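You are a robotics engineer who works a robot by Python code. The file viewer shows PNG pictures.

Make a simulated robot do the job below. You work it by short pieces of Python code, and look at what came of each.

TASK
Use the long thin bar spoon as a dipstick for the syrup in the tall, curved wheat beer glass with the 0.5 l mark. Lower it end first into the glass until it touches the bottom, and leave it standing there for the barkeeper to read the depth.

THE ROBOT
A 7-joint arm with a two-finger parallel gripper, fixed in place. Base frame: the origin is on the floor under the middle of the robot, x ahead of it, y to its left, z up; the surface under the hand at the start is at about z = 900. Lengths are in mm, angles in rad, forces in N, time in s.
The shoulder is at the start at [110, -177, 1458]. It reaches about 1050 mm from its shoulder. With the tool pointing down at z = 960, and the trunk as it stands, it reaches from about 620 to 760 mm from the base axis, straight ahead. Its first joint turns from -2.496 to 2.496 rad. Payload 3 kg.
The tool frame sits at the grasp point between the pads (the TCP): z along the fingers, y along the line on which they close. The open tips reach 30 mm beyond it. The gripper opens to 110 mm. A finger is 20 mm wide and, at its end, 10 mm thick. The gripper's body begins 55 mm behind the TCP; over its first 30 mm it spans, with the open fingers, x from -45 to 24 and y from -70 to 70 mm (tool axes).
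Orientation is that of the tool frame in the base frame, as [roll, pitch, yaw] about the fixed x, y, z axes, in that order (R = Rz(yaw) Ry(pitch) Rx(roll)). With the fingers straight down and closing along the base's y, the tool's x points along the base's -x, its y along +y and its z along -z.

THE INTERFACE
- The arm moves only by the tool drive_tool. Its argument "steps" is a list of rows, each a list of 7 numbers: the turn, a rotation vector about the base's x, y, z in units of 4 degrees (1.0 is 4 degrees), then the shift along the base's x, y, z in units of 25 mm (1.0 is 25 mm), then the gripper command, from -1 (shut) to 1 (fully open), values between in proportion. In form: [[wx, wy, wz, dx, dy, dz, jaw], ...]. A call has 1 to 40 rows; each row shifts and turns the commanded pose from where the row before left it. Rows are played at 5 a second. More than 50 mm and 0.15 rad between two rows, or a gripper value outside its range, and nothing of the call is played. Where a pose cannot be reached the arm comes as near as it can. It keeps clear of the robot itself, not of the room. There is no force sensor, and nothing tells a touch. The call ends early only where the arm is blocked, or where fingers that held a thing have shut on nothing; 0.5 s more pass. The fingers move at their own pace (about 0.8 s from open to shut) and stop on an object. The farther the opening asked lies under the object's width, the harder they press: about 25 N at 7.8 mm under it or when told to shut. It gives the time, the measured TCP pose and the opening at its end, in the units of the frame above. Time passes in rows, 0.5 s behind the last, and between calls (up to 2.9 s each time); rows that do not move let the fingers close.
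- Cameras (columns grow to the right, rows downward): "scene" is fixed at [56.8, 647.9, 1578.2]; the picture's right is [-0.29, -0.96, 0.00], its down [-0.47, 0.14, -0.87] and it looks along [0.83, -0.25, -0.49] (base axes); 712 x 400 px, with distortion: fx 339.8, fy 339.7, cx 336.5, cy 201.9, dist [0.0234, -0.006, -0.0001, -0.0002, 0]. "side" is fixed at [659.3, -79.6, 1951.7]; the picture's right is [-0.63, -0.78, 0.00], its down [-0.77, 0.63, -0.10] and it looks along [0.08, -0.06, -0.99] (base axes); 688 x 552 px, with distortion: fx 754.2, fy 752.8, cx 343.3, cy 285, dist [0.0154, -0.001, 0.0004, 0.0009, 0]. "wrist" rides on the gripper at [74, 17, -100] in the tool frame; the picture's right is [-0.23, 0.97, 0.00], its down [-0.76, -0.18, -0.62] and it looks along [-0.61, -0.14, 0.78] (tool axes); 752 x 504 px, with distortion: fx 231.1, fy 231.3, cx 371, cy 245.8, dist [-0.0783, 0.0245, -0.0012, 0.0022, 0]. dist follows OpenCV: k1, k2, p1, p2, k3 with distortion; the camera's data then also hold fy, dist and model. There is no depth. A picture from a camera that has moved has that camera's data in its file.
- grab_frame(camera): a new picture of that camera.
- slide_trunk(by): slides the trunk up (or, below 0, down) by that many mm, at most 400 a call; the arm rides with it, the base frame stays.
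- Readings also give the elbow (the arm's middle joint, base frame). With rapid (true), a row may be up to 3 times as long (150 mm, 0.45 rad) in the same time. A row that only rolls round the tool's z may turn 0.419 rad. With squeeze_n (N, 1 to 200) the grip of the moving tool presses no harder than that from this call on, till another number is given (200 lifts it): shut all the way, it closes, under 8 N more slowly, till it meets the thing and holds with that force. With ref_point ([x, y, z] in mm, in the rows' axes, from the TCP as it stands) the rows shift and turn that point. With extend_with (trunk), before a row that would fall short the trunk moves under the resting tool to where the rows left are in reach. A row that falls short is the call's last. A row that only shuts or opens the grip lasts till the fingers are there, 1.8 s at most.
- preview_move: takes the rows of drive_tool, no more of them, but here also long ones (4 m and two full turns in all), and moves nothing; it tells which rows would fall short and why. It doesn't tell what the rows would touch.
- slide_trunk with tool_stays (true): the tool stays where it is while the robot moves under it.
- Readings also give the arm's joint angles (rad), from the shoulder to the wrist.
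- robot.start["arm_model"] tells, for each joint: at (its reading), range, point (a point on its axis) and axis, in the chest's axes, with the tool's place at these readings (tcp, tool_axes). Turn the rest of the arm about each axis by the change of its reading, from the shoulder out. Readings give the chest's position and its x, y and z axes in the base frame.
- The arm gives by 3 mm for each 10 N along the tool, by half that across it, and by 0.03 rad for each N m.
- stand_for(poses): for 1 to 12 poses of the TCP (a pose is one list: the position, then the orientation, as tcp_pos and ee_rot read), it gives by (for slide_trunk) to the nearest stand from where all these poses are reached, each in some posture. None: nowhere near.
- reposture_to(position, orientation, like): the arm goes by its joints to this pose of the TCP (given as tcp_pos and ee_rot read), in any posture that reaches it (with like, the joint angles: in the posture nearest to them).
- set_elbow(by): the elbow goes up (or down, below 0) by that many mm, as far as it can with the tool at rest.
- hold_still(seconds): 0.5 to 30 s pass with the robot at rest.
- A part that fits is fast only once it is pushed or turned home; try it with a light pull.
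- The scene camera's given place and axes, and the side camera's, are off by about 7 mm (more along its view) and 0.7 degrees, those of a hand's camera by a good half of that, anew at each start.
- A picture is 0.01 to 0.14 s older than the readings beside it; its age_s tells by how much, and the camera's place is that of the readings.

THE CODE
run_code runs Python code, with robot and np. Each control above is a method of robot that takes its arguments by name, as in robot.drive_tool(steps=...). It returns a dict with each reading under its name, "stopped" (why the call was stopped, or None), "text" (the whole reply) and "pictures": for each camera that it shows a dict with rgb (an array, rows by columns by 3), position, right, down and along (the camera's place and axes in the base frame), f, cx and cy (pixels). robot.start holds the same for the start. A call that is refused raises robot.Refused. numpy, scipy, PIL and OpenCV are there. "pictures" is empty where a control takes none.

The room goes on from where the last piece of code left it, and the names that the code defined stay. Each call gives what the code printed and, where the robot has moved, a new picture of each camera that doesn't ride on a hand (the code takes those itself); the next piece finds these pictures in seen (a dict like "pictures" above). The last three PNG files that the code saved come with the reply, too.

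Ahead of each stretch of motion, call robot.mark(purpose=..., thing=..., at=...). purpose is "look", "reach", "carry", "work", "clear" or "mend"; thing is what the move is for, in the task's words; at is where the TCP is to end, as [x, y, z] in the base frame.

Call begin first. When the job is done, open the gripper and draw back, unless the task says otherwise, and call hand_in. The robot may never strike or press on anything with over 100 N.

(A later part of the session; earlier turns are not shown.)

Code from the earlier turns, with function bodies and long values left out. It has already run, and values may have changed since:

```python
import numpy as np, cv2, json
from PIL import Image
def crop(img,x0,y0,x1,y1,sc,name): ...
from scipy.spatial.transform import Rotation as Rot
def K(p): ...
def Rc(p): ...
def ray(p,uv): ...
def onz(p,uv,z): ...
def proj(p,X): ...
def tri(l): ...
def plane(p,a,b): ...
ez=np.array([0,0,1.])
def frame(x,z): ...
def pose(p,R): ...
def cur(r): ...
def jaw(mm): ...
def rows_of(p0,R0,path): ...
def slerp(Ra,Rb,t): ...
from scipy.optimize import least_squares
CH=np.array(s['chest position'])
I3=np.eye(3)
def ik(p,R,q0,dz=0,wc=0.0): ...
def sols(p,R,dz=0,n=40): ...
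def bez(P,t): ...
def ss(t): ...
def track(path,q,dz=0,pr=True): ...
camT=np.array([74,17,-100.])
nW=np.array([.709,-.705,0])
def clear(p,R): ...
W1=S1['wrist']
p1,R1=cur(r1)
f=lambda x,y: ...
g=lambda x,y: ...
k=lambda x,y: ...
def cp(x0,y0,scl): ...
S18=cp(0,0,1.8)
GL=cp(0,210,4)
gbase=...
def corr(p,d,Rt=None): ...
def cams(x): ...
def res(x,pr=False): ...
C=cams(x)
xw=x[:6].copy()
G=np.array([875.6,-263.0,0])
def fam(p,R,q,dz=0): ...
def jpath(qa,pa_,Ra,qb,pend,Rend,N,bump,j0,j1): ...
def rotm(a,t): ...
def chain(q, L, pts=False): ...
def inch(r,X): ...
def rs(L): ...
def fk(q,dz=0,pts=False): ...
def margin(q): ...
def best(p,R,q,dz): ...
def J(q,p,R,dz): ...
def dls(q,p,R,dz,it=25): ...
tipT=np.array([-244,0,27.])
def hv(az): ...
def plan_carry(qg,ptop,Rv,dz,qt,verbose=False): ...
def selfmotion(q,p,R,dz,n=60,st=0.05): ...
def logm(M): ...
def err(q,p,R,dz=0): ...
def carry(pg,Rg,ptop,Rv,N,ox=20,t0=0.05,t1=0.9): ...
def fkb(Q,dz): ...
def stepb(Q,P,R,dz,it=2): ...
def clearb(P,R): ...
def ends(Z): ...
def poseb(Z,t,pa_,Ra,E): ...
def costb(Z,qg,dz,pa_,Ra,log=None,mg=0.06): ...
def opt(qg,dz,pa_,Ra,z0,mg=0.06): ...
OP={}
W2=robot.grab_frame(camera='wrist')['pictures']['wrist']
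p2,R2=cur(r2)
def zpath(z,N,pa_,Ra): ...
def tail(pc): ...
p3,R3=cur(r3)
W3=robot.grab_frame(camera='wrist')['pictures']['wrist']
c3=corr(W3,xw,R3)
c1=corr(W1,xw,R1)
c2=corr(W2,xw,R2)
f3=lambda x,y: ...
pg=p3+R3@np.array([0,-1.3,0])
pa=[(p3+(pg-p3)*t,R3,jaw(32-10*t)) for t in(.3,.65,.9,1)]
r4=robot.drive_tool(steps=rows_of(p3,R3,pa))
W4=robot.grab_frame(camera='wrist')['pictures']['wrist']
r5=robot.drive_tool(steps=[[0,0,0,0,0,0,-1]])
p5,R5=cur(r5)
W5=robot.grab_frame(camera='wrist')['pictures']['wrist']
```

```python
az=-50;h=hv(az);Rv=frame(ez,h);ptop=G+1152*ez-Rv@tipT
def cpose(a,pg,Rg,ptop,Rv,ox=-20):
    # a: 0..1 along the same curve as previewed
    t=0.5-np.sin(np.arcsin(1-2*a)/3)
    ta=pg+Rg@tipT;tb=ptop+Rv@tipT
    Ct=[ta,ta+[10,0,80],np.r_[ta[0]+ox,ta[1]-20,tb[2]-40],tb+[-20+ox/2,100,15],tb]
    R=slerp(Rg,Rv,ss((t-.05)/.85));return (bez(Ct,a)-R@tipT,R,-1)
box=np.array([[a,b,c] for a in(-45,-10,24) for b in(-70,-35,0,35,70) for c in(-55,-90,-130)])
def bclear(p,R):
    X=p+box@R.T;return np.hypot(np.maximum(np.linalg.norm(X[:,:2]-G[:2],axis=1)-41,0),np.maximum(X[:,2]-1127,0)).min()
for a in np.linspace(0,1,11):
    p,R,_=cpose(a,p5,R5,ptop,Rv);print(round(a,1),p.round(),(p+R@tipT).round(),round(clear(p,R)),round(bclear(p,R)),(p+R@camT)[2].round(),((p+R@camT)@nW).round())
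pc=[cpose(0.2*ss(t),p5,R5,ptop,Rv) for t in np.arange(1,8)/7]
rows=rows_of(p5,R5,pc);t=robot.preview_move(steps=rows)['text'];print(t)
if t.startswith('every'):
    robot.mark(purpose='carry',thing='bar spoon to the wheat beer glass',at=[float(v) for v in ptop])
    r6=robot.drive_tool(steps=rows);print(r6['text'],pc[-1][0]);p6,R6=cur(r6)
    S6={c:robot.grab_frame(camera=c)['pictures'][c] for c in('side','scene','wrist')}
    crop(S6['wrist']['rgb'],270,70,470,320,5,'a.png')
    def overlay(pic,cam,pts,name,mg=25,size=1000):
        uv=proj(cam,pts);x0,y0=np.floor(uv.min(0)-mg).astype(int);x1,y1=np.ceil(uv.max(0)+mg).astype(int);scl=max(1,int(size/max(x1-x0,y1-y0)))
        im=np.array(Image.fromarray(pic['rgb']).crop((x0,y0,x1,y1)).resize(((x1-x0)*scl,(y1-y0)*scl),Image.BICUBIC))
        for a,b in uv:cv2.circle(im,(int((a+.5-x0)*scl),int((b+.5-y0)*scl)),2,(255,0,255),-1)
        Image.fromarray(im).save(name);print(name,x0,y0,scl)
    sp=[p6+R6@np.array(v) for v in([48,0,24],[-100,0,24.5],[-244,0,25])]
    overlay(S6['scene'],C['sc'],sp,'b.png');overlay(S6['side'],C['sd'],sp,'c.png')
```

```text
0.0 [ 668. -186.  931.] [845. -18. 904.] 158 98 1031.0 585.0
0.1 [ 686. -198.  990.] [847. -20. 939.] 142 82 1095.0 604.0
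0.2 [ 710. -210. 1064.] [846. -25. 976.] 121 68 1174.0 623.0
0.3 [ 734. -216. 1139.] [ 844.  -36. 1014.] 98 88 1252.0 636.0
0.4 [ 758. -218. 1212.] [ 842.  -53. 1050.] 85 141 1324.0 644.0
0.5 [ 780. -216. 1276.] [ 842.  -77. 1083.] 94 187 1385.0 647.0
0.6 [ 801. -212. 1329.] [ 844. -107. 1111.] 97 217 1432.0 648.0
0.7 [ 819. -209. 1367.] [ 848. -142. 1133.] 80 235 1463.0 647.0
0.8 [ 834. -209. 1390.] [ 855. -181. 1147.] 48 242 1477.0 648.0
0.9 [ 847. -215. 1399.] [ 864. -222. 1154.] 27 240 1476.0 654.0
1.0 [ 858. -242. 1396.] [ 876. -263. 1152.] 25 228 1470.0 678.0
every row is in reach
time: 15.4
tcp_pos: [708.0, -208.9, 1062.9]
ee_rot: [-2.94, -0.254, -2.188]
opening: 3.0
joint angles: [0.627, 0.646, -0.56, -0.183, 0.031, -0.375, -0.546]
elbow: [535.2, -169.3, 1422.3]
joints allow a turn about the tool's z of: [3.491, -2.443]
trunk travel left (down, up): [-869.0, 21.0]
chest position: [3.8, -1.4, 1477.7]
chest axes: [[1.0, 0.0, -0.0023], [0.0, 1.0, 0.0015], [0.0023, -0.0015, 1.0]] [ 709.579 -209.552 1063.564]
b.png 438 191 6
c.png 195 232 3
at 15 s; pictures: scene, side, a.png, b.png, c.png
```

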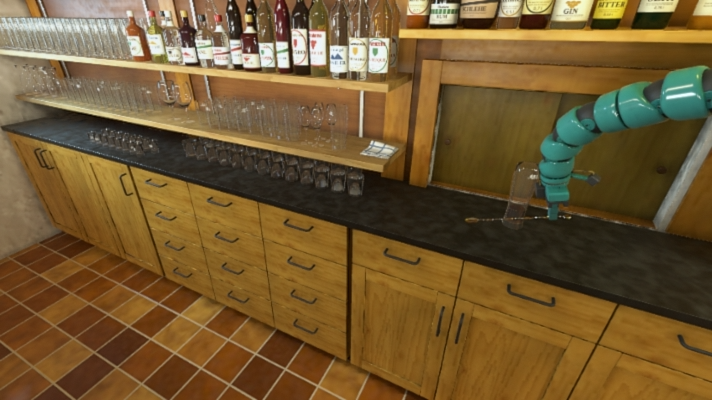

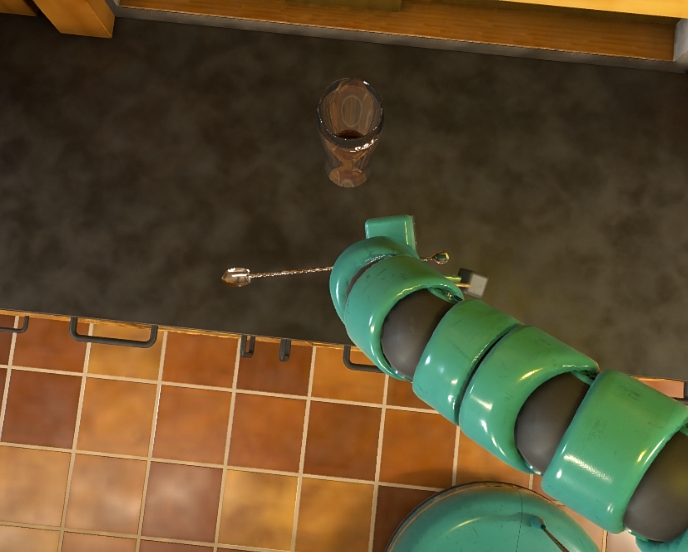

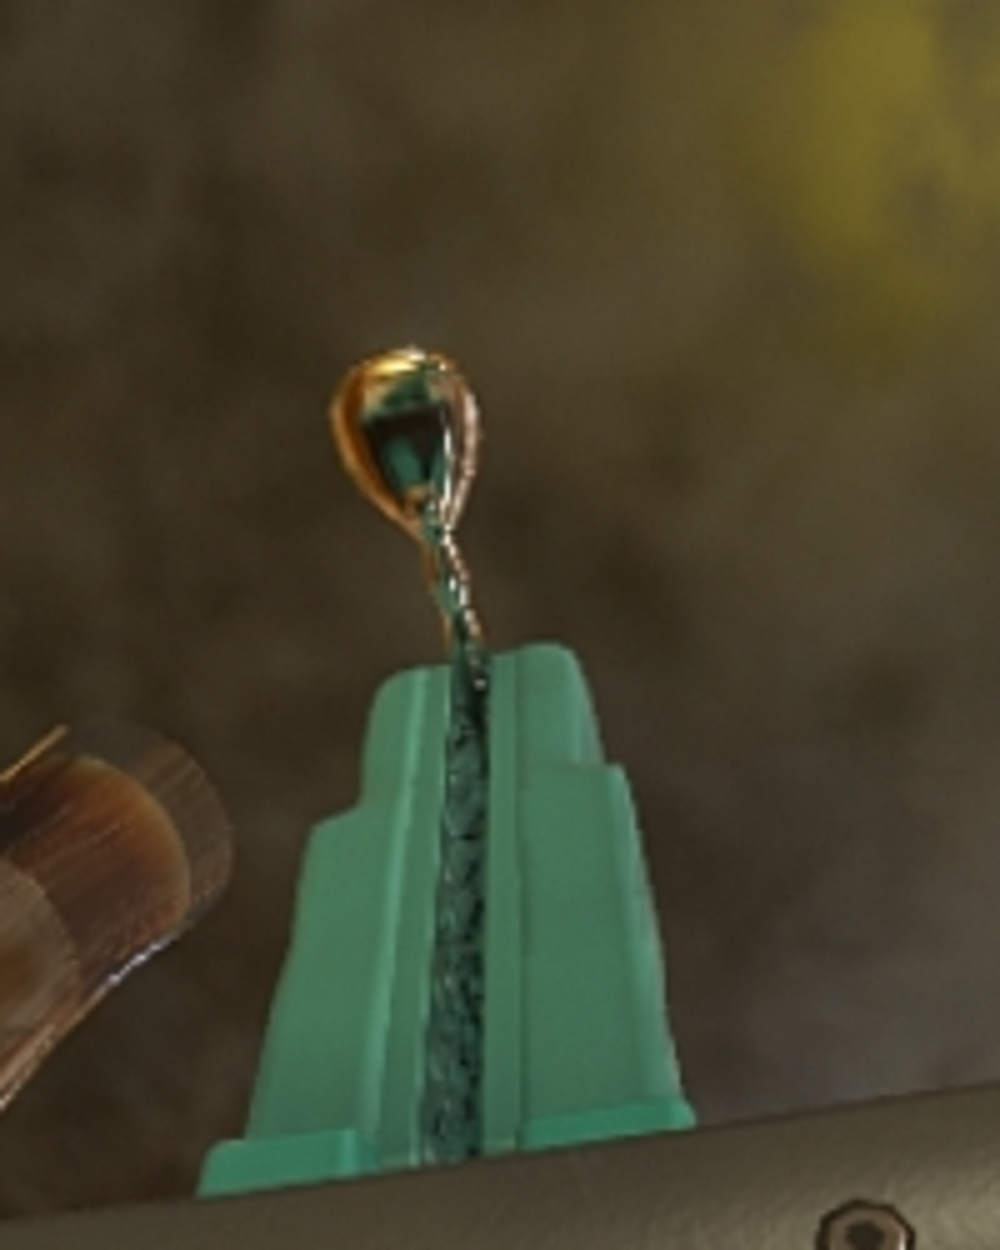

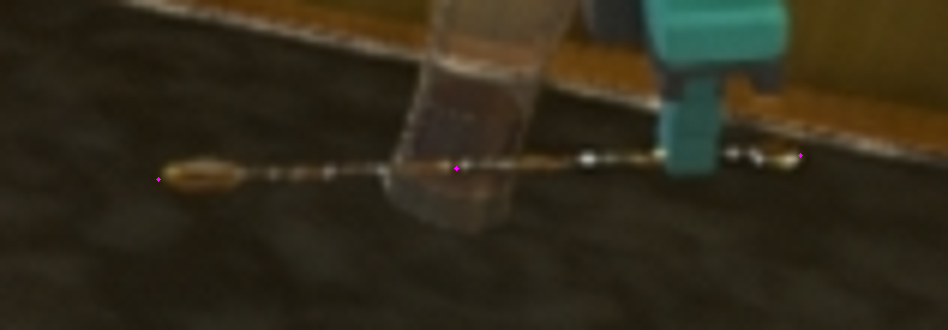

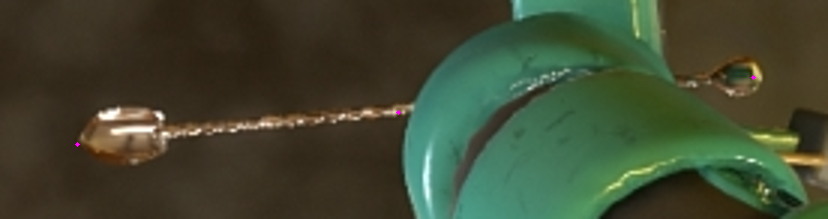

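```python
crop(S6['wrist']['rgb'],0,180,340,504,3.5,'c.png')
def blend(path,dp): 
    n=len(path);return [(p+dp*(1-ss((i+1)/n)),R,j) for i,(p,R,j) in enumerate(path)]
pc=blend([cpose(0.2+0.55*ss(t),p5,R5,ptop,Rv) for t in np.arange(1,23)/22],p6-cpose(.2,p5,R5,ptop,Rv)[0])
rest=[cpose(0.75+0.25*ss(t),p5,R5,ptop,Rv) for t in np.arange(1,9)/8]
rows=rows_of(p6,R6,pc);a_=np.array(rows);print(np.linalg.norm(a_[:,:3],axis=1).max()*np.radians(4),np.linalg.norm(a_[:,3:6],axis=1).max()*25)
t=robot.preview_move(steps=rows_of(p6,R6,pc+rest+tail(rest)))['text'];print(t)
if t.startswith('every'):
    robot.mark(purpose='carry',thing='bar spoon to the wheat beer glass',at=[float(v) for v in ptop])
    r7=robot.drive_tool(steps=rows);print(r7['text'],pc[-1][0]);p7,R7=cur(r7)
    S7={c:robot.grab_frame(camera=c)['pictures'][c] for c in('side','scene','wrist')}
    crop(S7['wrist']['rgb'],0,0,752,504,1.6,'a.png')
    sp=[p7+R7@np.array(v) for v in([48,0,24],[-100,0,24.5],[-244,0,25])]+[G+1125*ez,G+900*ez]
    overlay(S7['scene'],C['sc'],sp,'b.png')
```

```text
0.09082941056064589 26.424322544781003
every row is in reach
time: 20.4
tcp_pos: [829.7, -208.2, 1380.7]
ee_rot: [-2.496, -1.267, -1.72]
opening: 3.0
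joint angles: [0.555, 0.574, -0.607, 0.021, -1.211, -0.585, -1.482]
elbow: [512.6, -98.1, 1419.6]
joints allow a turn about the tool's z of: [4.887, -1.571]
trunk travel left (down, up): [-869.0, 21.0]
chest position: [4.3, -1.6, 1464.3]
chest axes: [[1.0, 0.0, -0.0027], [0.0, 1.0, 0.0013], [0.0027, -0.0013, 1.0]] [ 826.863 -208.475 1380.67 ]
b.png 484 49 4
at 20 s; pictures: scene, side, c.png, a.png, b.png
```

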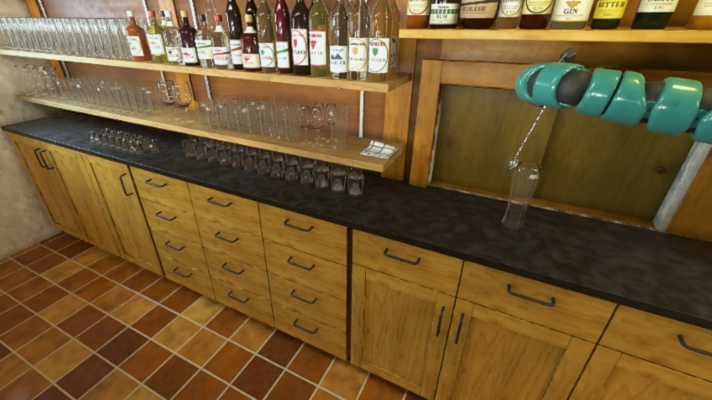

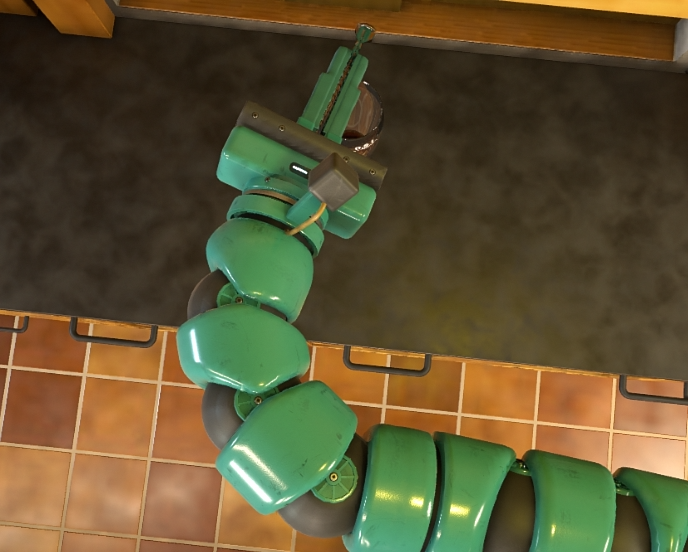

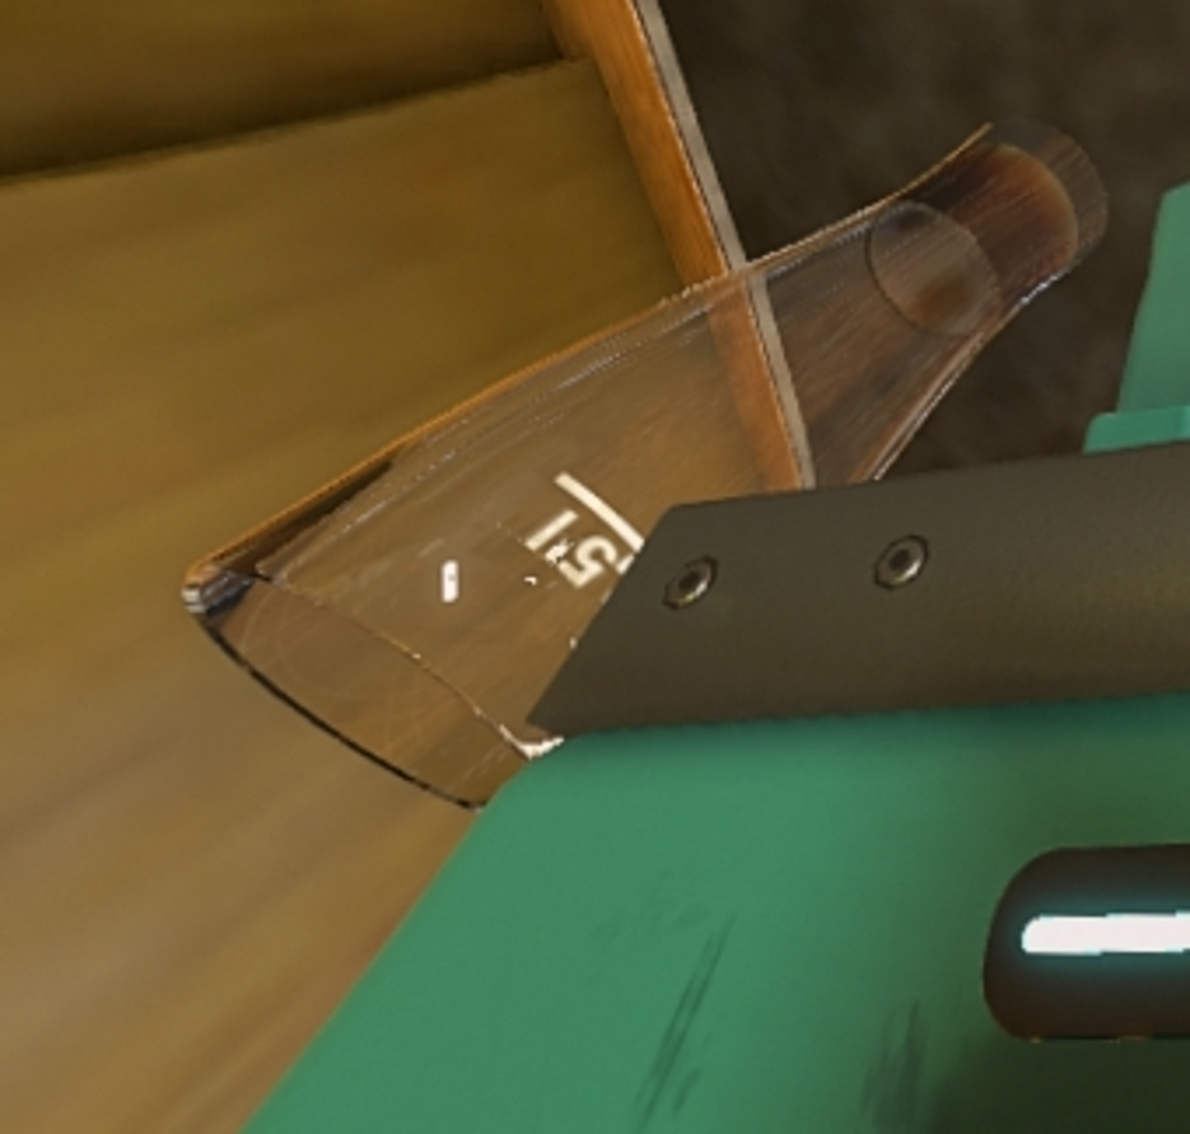

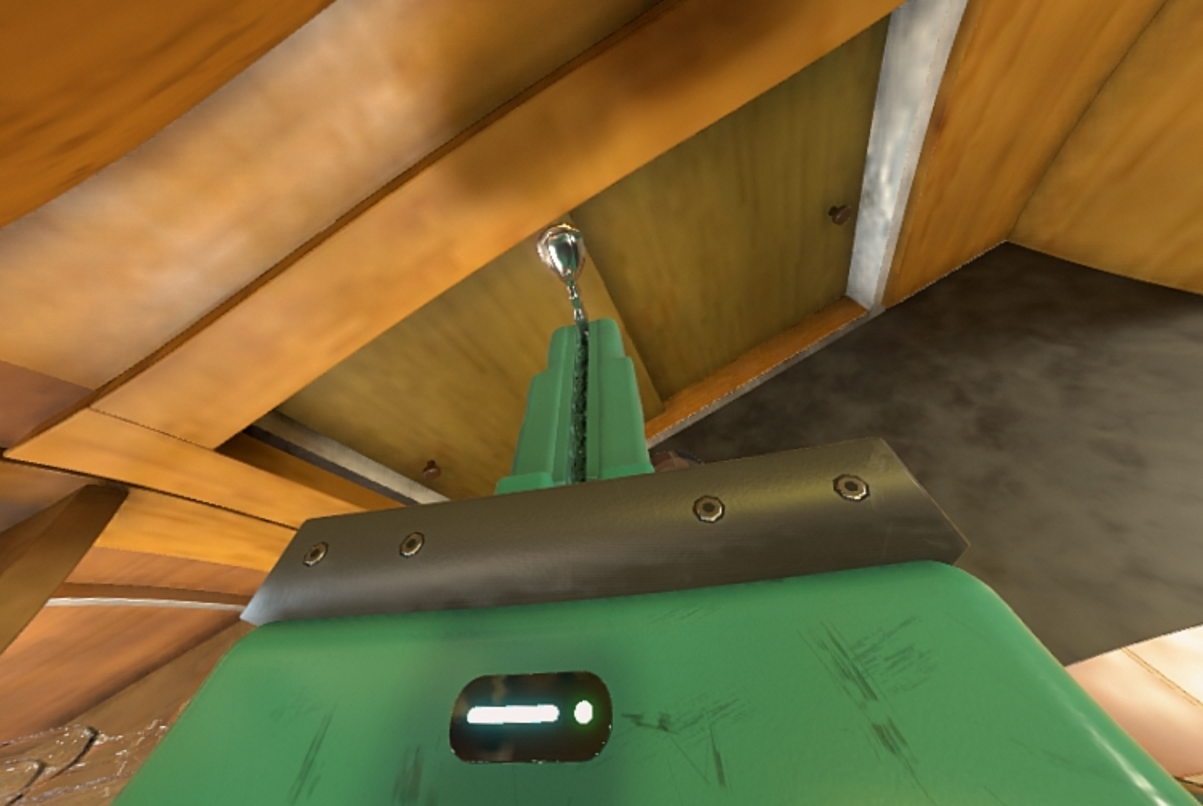

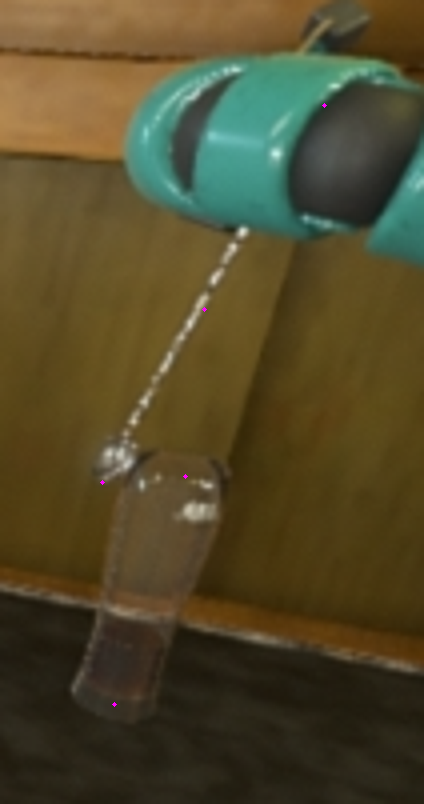

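```python
c6=corr(S6['wrist'],xw,R6);c7=corr(S7['wrist'],xw,R7);G6=cp(0,180,3.5)
def fitc(obs,x0,fix=None):
    th=np.linspace(0,2*np.pi,720)
    def f_(z):
        e=[]
        for cam,L in obs:
            uv=proj(cam,np.c_[z[0]+z[3]*np.cos(th),z[1]+z[3]*np.sin(th),np.full(720,z[2])])
            for q in L:
                d=np.linalg.norm(uv-q,axis=1);i=int(np.clip(d.argmin(),1,718));t=uv[i+1]-uv[i-1];t/=np.linalg.norm(t);v=np.array(q)-uv[i];e.append(t[0]*v[1]-t[1]*v[0])
        if fix is not None:e+=list((z[:2]-fix)*1.0)
        return np.array(e)
    r=least_squares(f_,x0,diff_step=1e-5);return r.x,round(float(np.sqrt(np.mean(r.fun**2))),2)
print('rim',fitc([(c6,G6([(195,605),(230,655),(300,712),(400,773),(470,806),(260,574),(340,610),(415,656),(500,727)])),(C['sd'],cp(295,65,7)([(165,320),(185,395),(355,523),(608,310),(495,125),(360,93),(250,140)]))],[876,-263,1125,34]))
print('base',fitc([(c6,cp(270,70,5)([(160,730),(205,775),(232,840),(222,895)])),(C['w1'],gbase['w1']),(C['w0'],gbase['w0']),(C['sd'],gbase['sd']),(c3,S18([(350,528),(385,529),(420,541),(445,562)]))],[876,-263,900,34]))
print('syrup bottom',fitc([(c6,G6([(1005,143),(1040,160),(1068,195),(1078,235)])),(C['w1'],GL([(550,160),(600,163),(660,183),(720,222),(762,268)])),(C['w0'],cp(360,195,8)([(290,162),(340,150),(400,165)]))],[876,-263,918,28],G[:2]))
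print('syrup top',fitc([(c6,G6([(868,250),(905,201),(960,228),(1000,295),(955,335),(895,305)])),(C['w1'],GL([(302,365),(350,340),(450,355),(550,400),(620,460),(580,490),(480,478),(370,435)]))],[876,-263,970,25]))
X,e=tri([(C['sd'],cp(195,232,3)([(79,139)])[0]),(C['sc'],cp(438,191,6)([(162,173)])[0])]);print('tip',R6.T@(X-p6),e)
X,e=tri([(C['sd'],cp(195,232,3)([(166,132)])[0]),(C['sc'],cp(438,191,6)([(245,175)])[0])]);print('bowl neck',R6.T@(X-p6),e)
X,e=tri([(C['sd'],cp(195,232,3)([(742,76)])[0]),(c6,f3(406,424))]);print('ball',R6.T@(X-p6),e)
X,e=tri([(C['sd'],(364.5,32.5)),(c7,f3(406,424))]);print('ball7',R7.T@(X-p7),e)
X=onz(C['sd'],g(98,213),906);print('tip on counter',R5.T@(X-p5))
crop(S7['side']['rgb'],300,10,410,170,6,'a.png');crop(S7['wrist']['rgb'],270,70,470,320,5,'b.png')
```

```text
rim (array([ 877.231, -263.12 , 1131.209,   35.13 ]), 0.56)
base (array([ 875.637, -263.226,  901.409,   34.233]), 0.71)
syrup bottom (array([ 875.665, -262.782,  920.466,   30.512]), 0.28)
syrup top (array([ 875.859, -262.915,  969.67 ,   26.578]), 0.65)
tip [-242.066   -2.51    22.429] [0.0, 0.0]
bowl neck [-201.635   -1.36    24.352] [1.3, 1.3]
ball [43.762 -1.207 19.218] [0.6, 0.6]
ball7 [42.319 -0.501 26.642] [0.4, 0.4]
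tip on counter [-243.707   -0.357   25.301]
at 20 s; pictures: a.png, b.png
```

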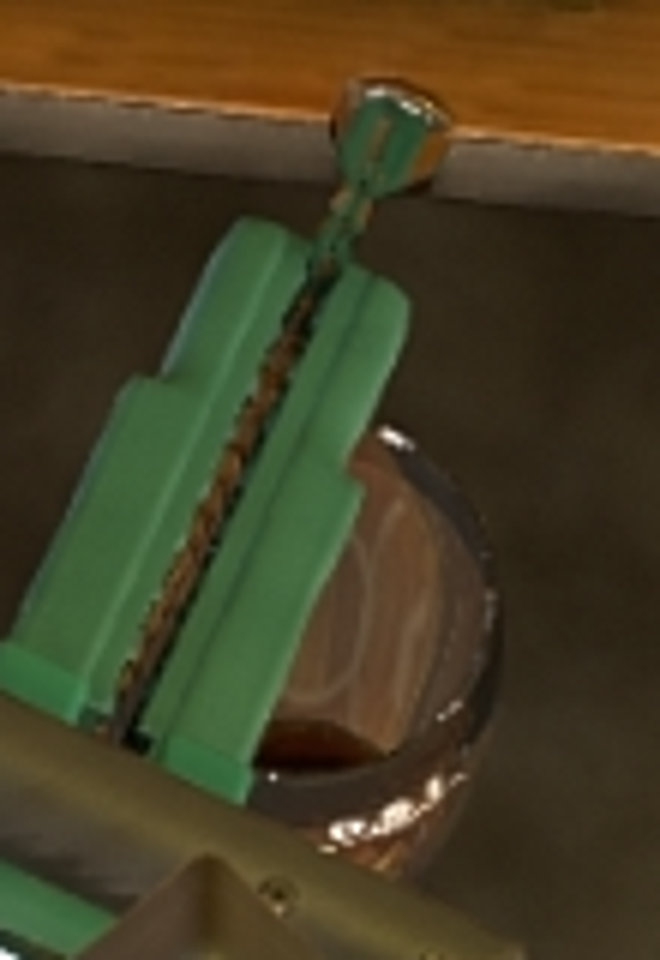

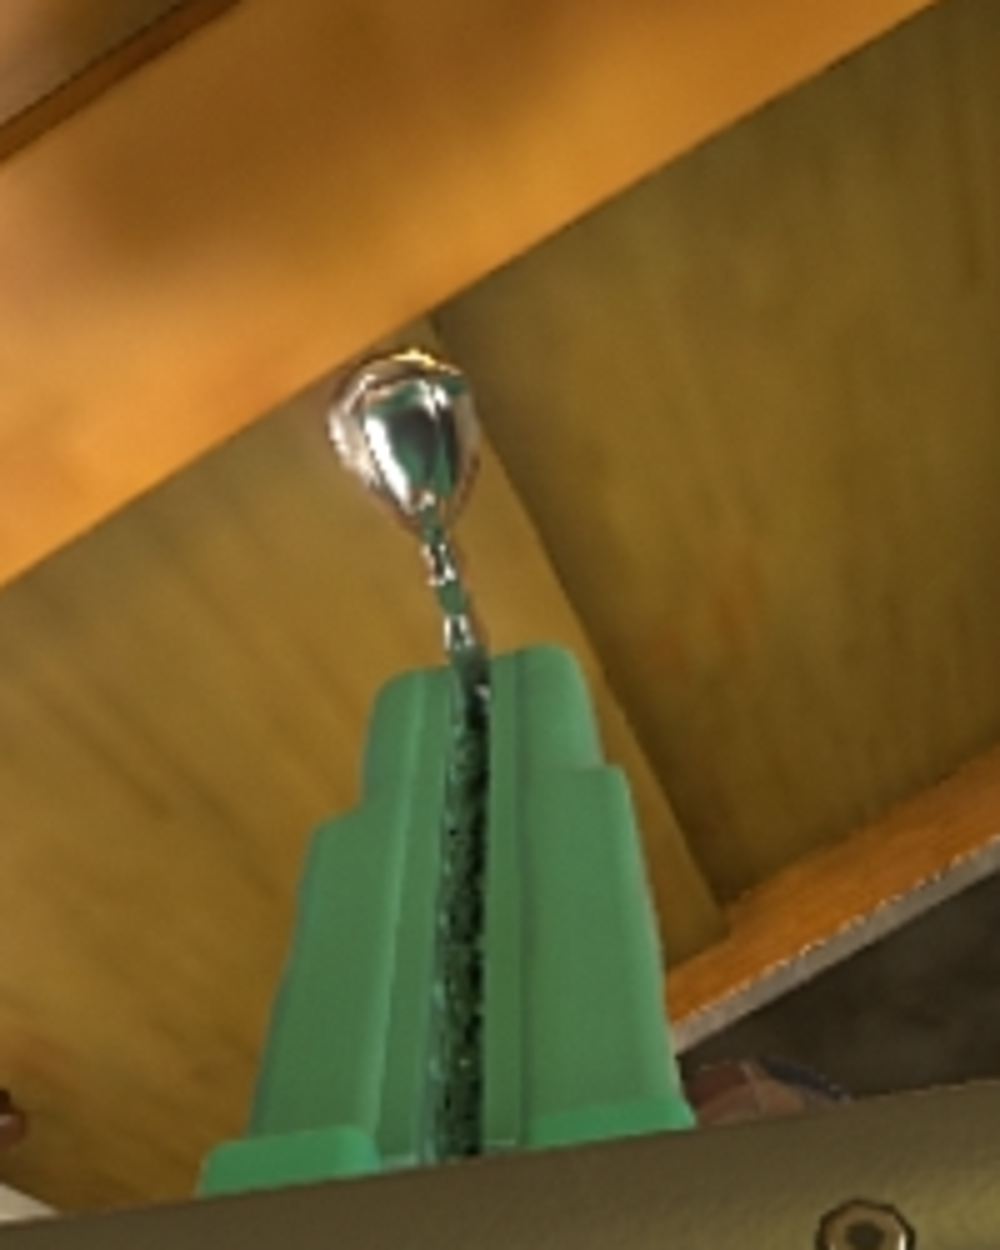

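```python
G=np.array([876.0,-263.0,0]);tipT=np.array([-243,-1.5,23.5])
ptop=G+1154*ez-Rv@tipT
ta=p7+R7@tipT;tb=G+1154*ez;print(ta)
pc=[]
for t in np.arange(1,11)/10:
    R=slerp(R7,Rv,ss(t));pc.append((bez([ta,ta+[6,-35,14],tb+[-6,25,3],tb],ss(t))-R@tipT,R,-1))
def lean(deg): return Rot.from_rotvec(np.cross(ez,-h)*np.radians(deg)).as_matrix()@Rv
def inglass(z,deg,j=-1):R=lean(deg);return (G+z*ez-R@tipT,R,j)
pl=[inglass(z,0) for z in np.linspace(1154,980,12)[1:]]+[inglass(980-61*t,7*t) for t in(.25,.5,.75,1)]
pe,Re,_=pl[-1];pl+=[(pe-h*d+ez*d*.3,Re,0) for d in(30,60,90,120)]
t=robot.preview_move(steps=rows_of(p7,R7,pc+pl))['text'];print(t)
if t.startswith('every'):
    robot.mark(purpose='carry',thing='bar spoon to the wheat beer glass',at=[float(v) for v in ptop])
    r8=robot.drive_tool(steps=rows_of(p7,R7,pc));print(r8['text'],ptop);p8,R8=cur(r8);print('tip',p8+R8@tipT,np.degrees(logm(R8@Rv.T)))
    S8={c:robot.grab_frame(camera=c)['pictures'][c] for c in('side','scene','wrist')}
    sp=[p8+R8@np.array(v) for v in([42,0,24],[-100,-.7,24],tipT)]+[G+1131*ez,G+900*ez]
    overlay(S8['scene'],C['sc'],sp[1:],'a.png');overlay(S8['side'],C['sd'],sp[1:],'b.png',50)
```

```text
[ 853.138 -155.456 1143.482]
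every row is in reach
time: 22.9
tcp_pos: [858.1, -247.3, 1398.0]
ee_rot: [0.378, -1.562, 1.885]
opening: 3.0
joint angles: [0.674, 0.436, -0.628, 0.086, -1.791, -0.463, -1.826]
elbow: [499.8, -128.6, 1345.1]
joints allow a turn about the tool's z of: [5.236, -1.222]
trunk travel left (down, up): [-857.0, 33.0]
chest position: [4.1, -2.6, 1465.8]
chest axes: [[1.0, -0.0001, -0.0023], [0.0001, 1.0, 0.0014], [0.0023, -0.0014, 1.0]] [ 859.745 -245.962 1397.   ]
tip [ 874.914 -266.466 1155.197] [-0.479 -0.157 -0.34 ]
a.png 487 90 6
b.png 297 -4 4
at 23 s; pictures: scene, side, a.png, b.png
```

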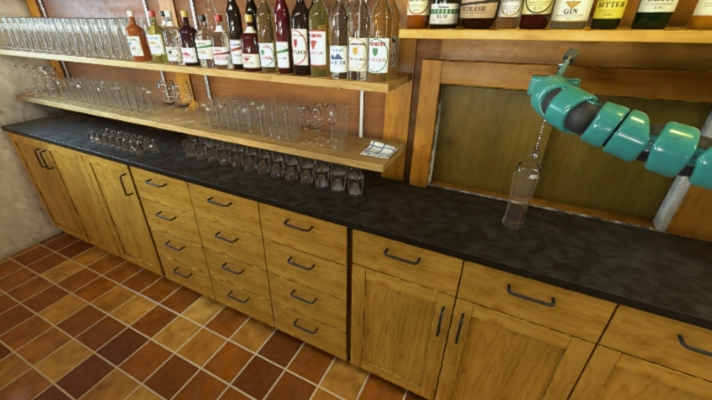

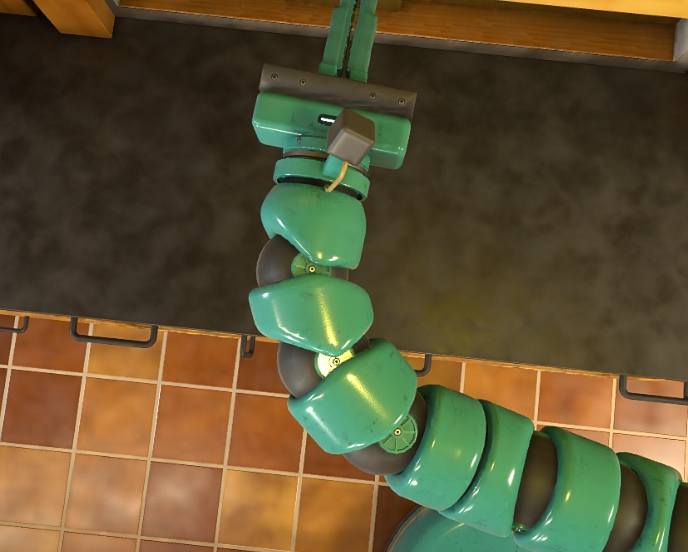

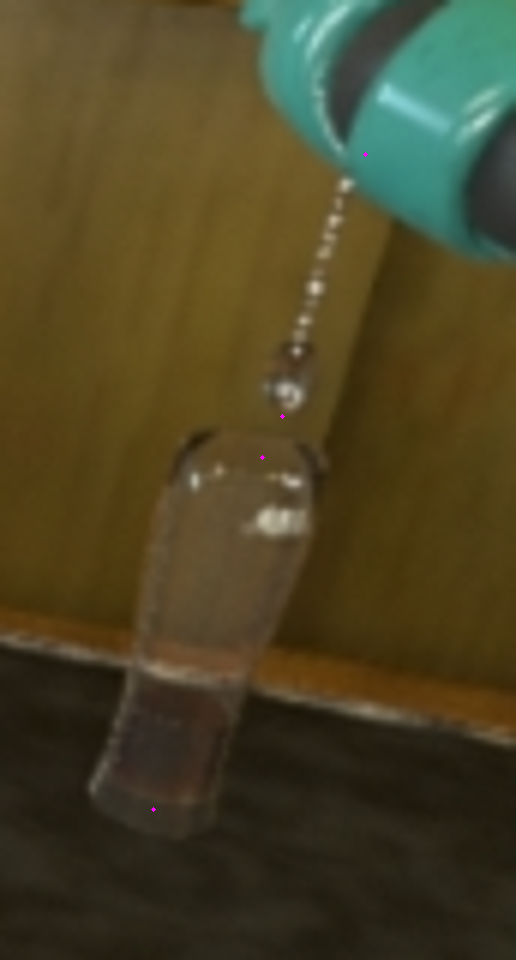

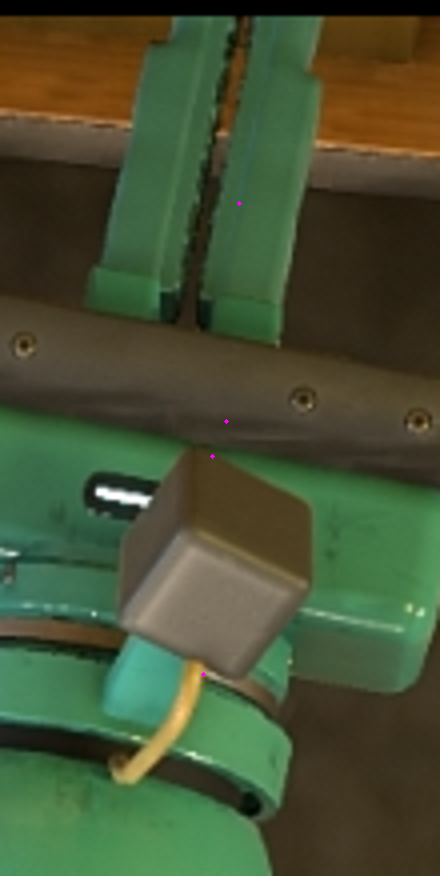

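```python
t8=p8+R8@tipT;N=22;pl=[]
for t in np.arange(1,N+1)/N:
    z=t8[2]+(927-t8[2])*ss(t);p,R,j=inglass(z,6.5*ss((t-.5)/.5))
    b=1-ss(t/.25);R=slerp(I3,R8@Rv.T,b)@R;tip=G+z*ez+b*np.r_[(t8-G)[:2],0];pl.append((tip-R@tipT,R,-1))
pe,Re,_=inglass(919,6.5);tl=[(pe,Re,-1)]+[(pe-h*d+ez*d*.3,Re,0) for d in(30,60,90,120)]
t=robot.preview_move(steps=rows_of(p8,R8,pl+tl))['text'];print(t,pe)
Q=np.array(r8['joint angles'])[None];dz8=r8['chest position'][2]-CH[2]
for p,R,j in pl+tl:Q,sv=stepb(Q,p[None],R[None],dz8)
print(Q,sv)
if t.startswith('every'):
    robot.mark(purpose='carry',thing='bar spoon down into the wheat beer glass',at=[float(v) for v in pe])
    r9=robot.drive_tool(steps=rows_of(p8,R8,pl));print(r9['text'],pl[-1][0]);p9,R9=cur(r9);print('tip',p9+R9@tipT,np.degrees(logm(R9@Re.T)))
    S9={c:robot.grab_frame(camera=c)['pictures'][c] for c in('side','scene','wrist')}
    sp=[p9+R9@np.array(v) for v in([42,0,24],[-100,-.7,24],tipT)]+[G+1131*ez,G+900*ez]
    overlay(S9['scene'],C['sc'],sp,'a.png');overlay(S9['side'],C['sd'],sp,'b.png',50);crop(S9['wrist']['rgb'],270,70,470,320,5,'c.png')
```

```text
every row is in reach [ 842.16  -225.005 1157.778]
[[ 0.554  0.208 -0.606  0.066 -2.571 -0.493 -1.437]] [62.695]
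time: 27.8
tcp_pos: [842.6, -224.5, 1165.6]
ee_rot: [0.032, -1.454, 2.239]
opening: 3.0
joint angles: [0.14, 0.288, -0.267, 0.126, -2.086, -0.407, -1.396]
elbow: [473.4, -80.0, 1159.8]
joints allow a turn about the tool's z of: [4.363, -2.443]
trunk travel left (down, up): [-857.0, 33.0]
chest position: [3.9, -2.1, 1466.0]
chest axes: [[1.0, 0.0001, -0.0021], [-0.0001, 1.0, 0.0011], [0.0021, -0.0011, 1.0]] [ 842.16  -225.005 1165.778]
tip [ 876.335 -263.606  926.987] [-0.282  0.042  0.107]
a.png 487 120 7
b.png 295 59 6
at 28 s; pictures: scene, side, a.png, b.png, c.png
```

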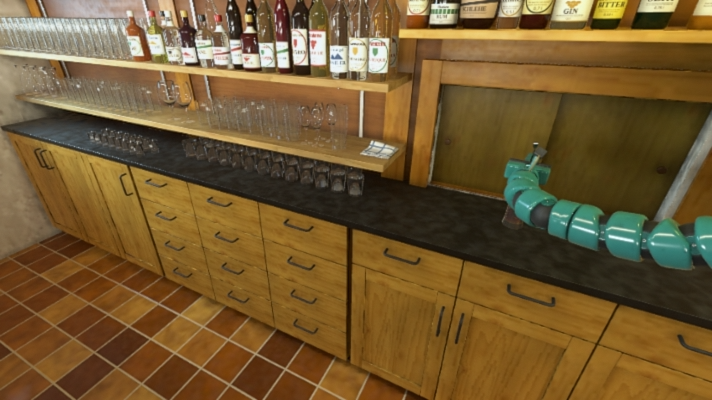

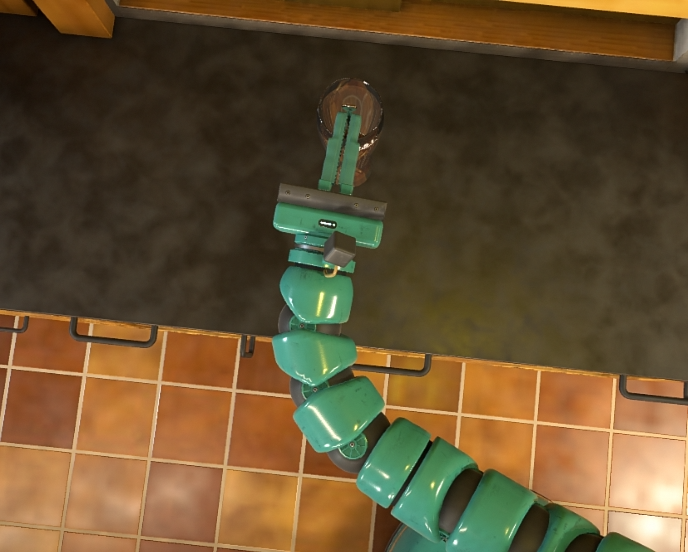

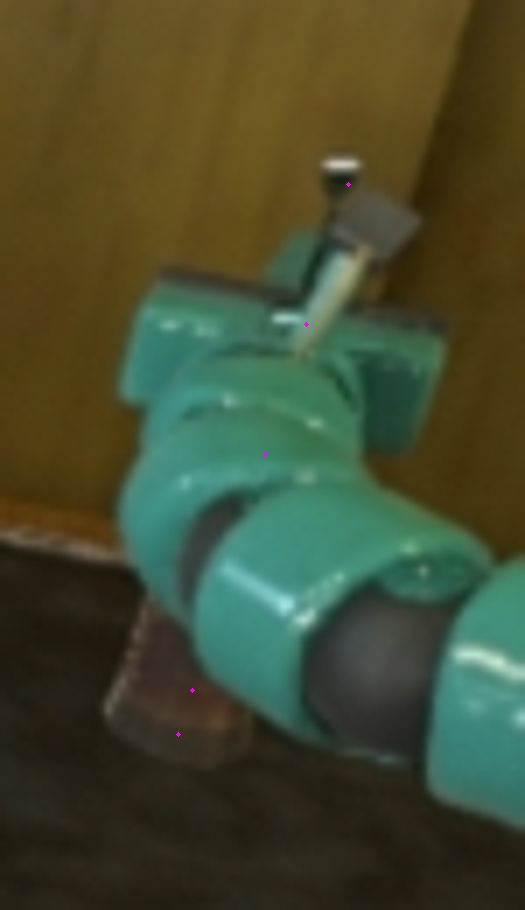

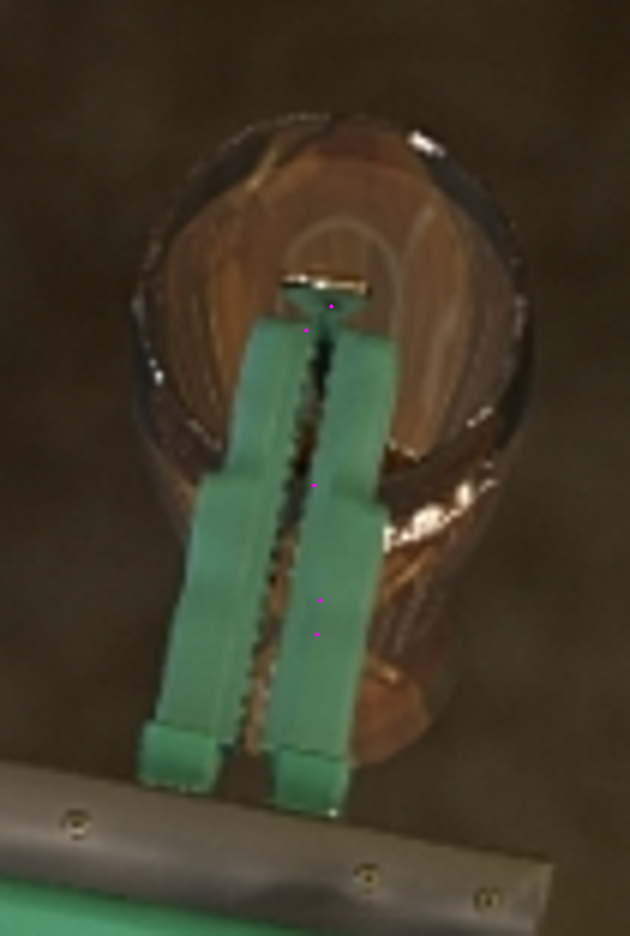

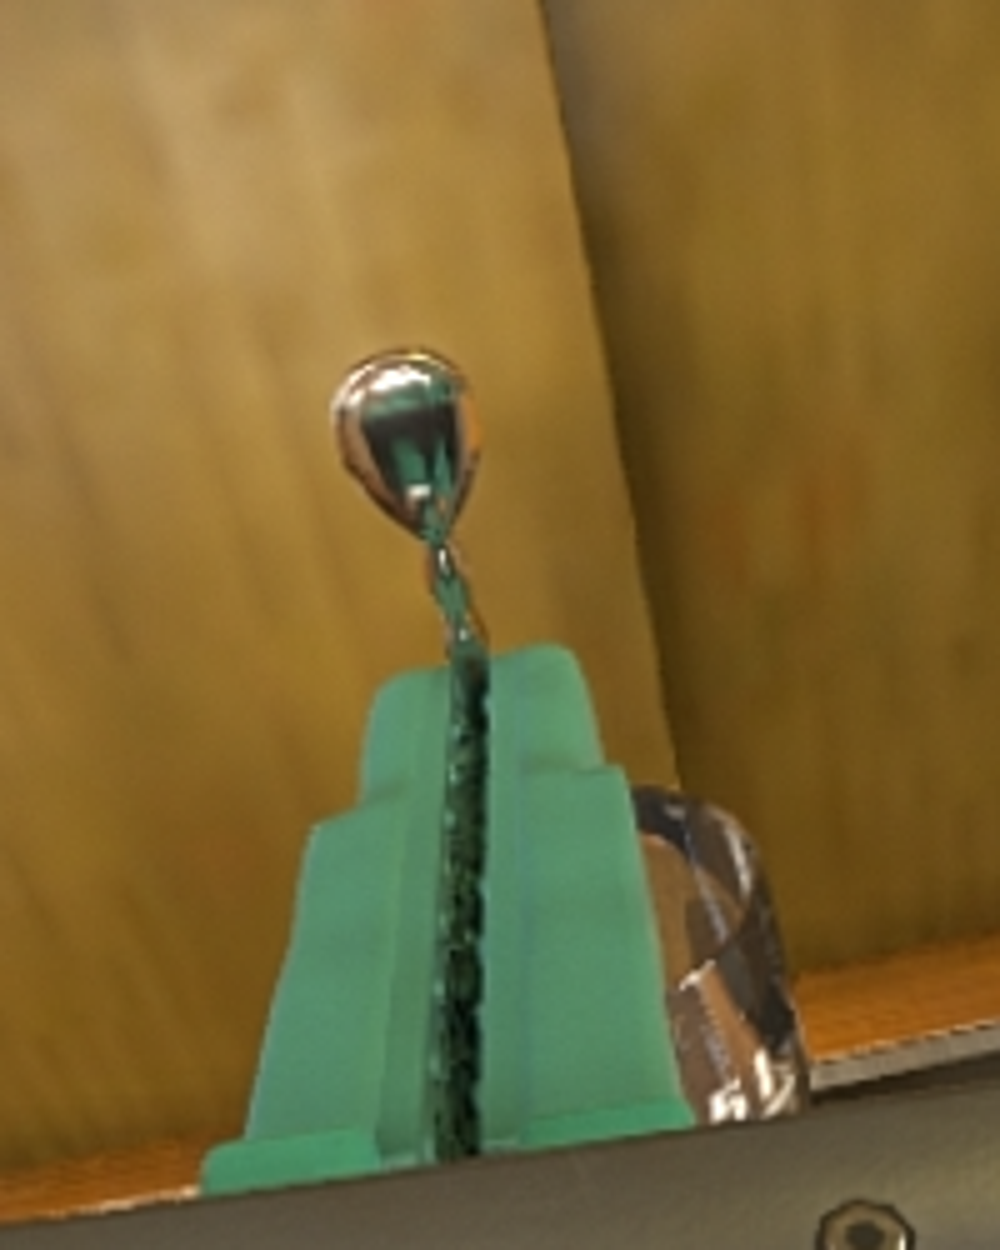

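```python
robot.mark(purpose='carry',thing='bar spoon onto the bottom of the wheat beer glass',at=[float(v) for v in p9-9*ez])
r10=robot.drive_tool(steps=[[0,0,0,0,0,-d/25,-1] for d in(2,2,2,1.5,1,.5)]);print(r10['text']);p10,R10=cur(r10)
print('tip',p10+R10@tipT,p10-p9,np.degrees(R9.T@logm(R10@R9.T)))
S10={c:robot.grab_frame(camera=c)['pictures'][c] for c in('side','scene','wrist')}
def pair(a,b,box,scl,name):
    x0,y0,x1,y1=box;im=np.hstack([a[y0:y1,x0:x1],b[y0:y1,x0:x1]]);Image.fromarray(im).resize((im.shape[1]*scl,im.shape[0]*scl),Image.BICUBIC).save(name)
pair(S9['wrist']['rgb'],S10['wrist']['rgb'],(325,130,385,215),11,'a.png')
pair(S9['side']['rgb'],S10['side']['rgb'],(305,65,395,200),7,'b.png')
```

```text
time: 29.0
tcp_pos: [841.5, -225.0, 1158.4]
ee_rot: [0.029, -1.451, 2.244]
opening: 3.0
joint angles: [0.129, 0.291, -0.258, 0.115, -2.084, -0.41, -1.361]
elbow: [477.8, -81.0, 1160.6]
joints allow a turn about the tool's z of: [4.363, -2.269]
trunk travel left (down, up): [-857.0, 33.0]
chest position: [2.3, -0.8, 1465.5]
chest axes: [[1.0, 0.0, -0.0017], [0.0, 1.0, 0.0009], [0.0017, -0.0009, 1.0]]
tip [ 875.826 -264.545  919.944] [-1.1 -0.5 -7.2] [0.113 0.173 0.029]
at 29 s; pictures: scene, side, a.png, b.png
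```

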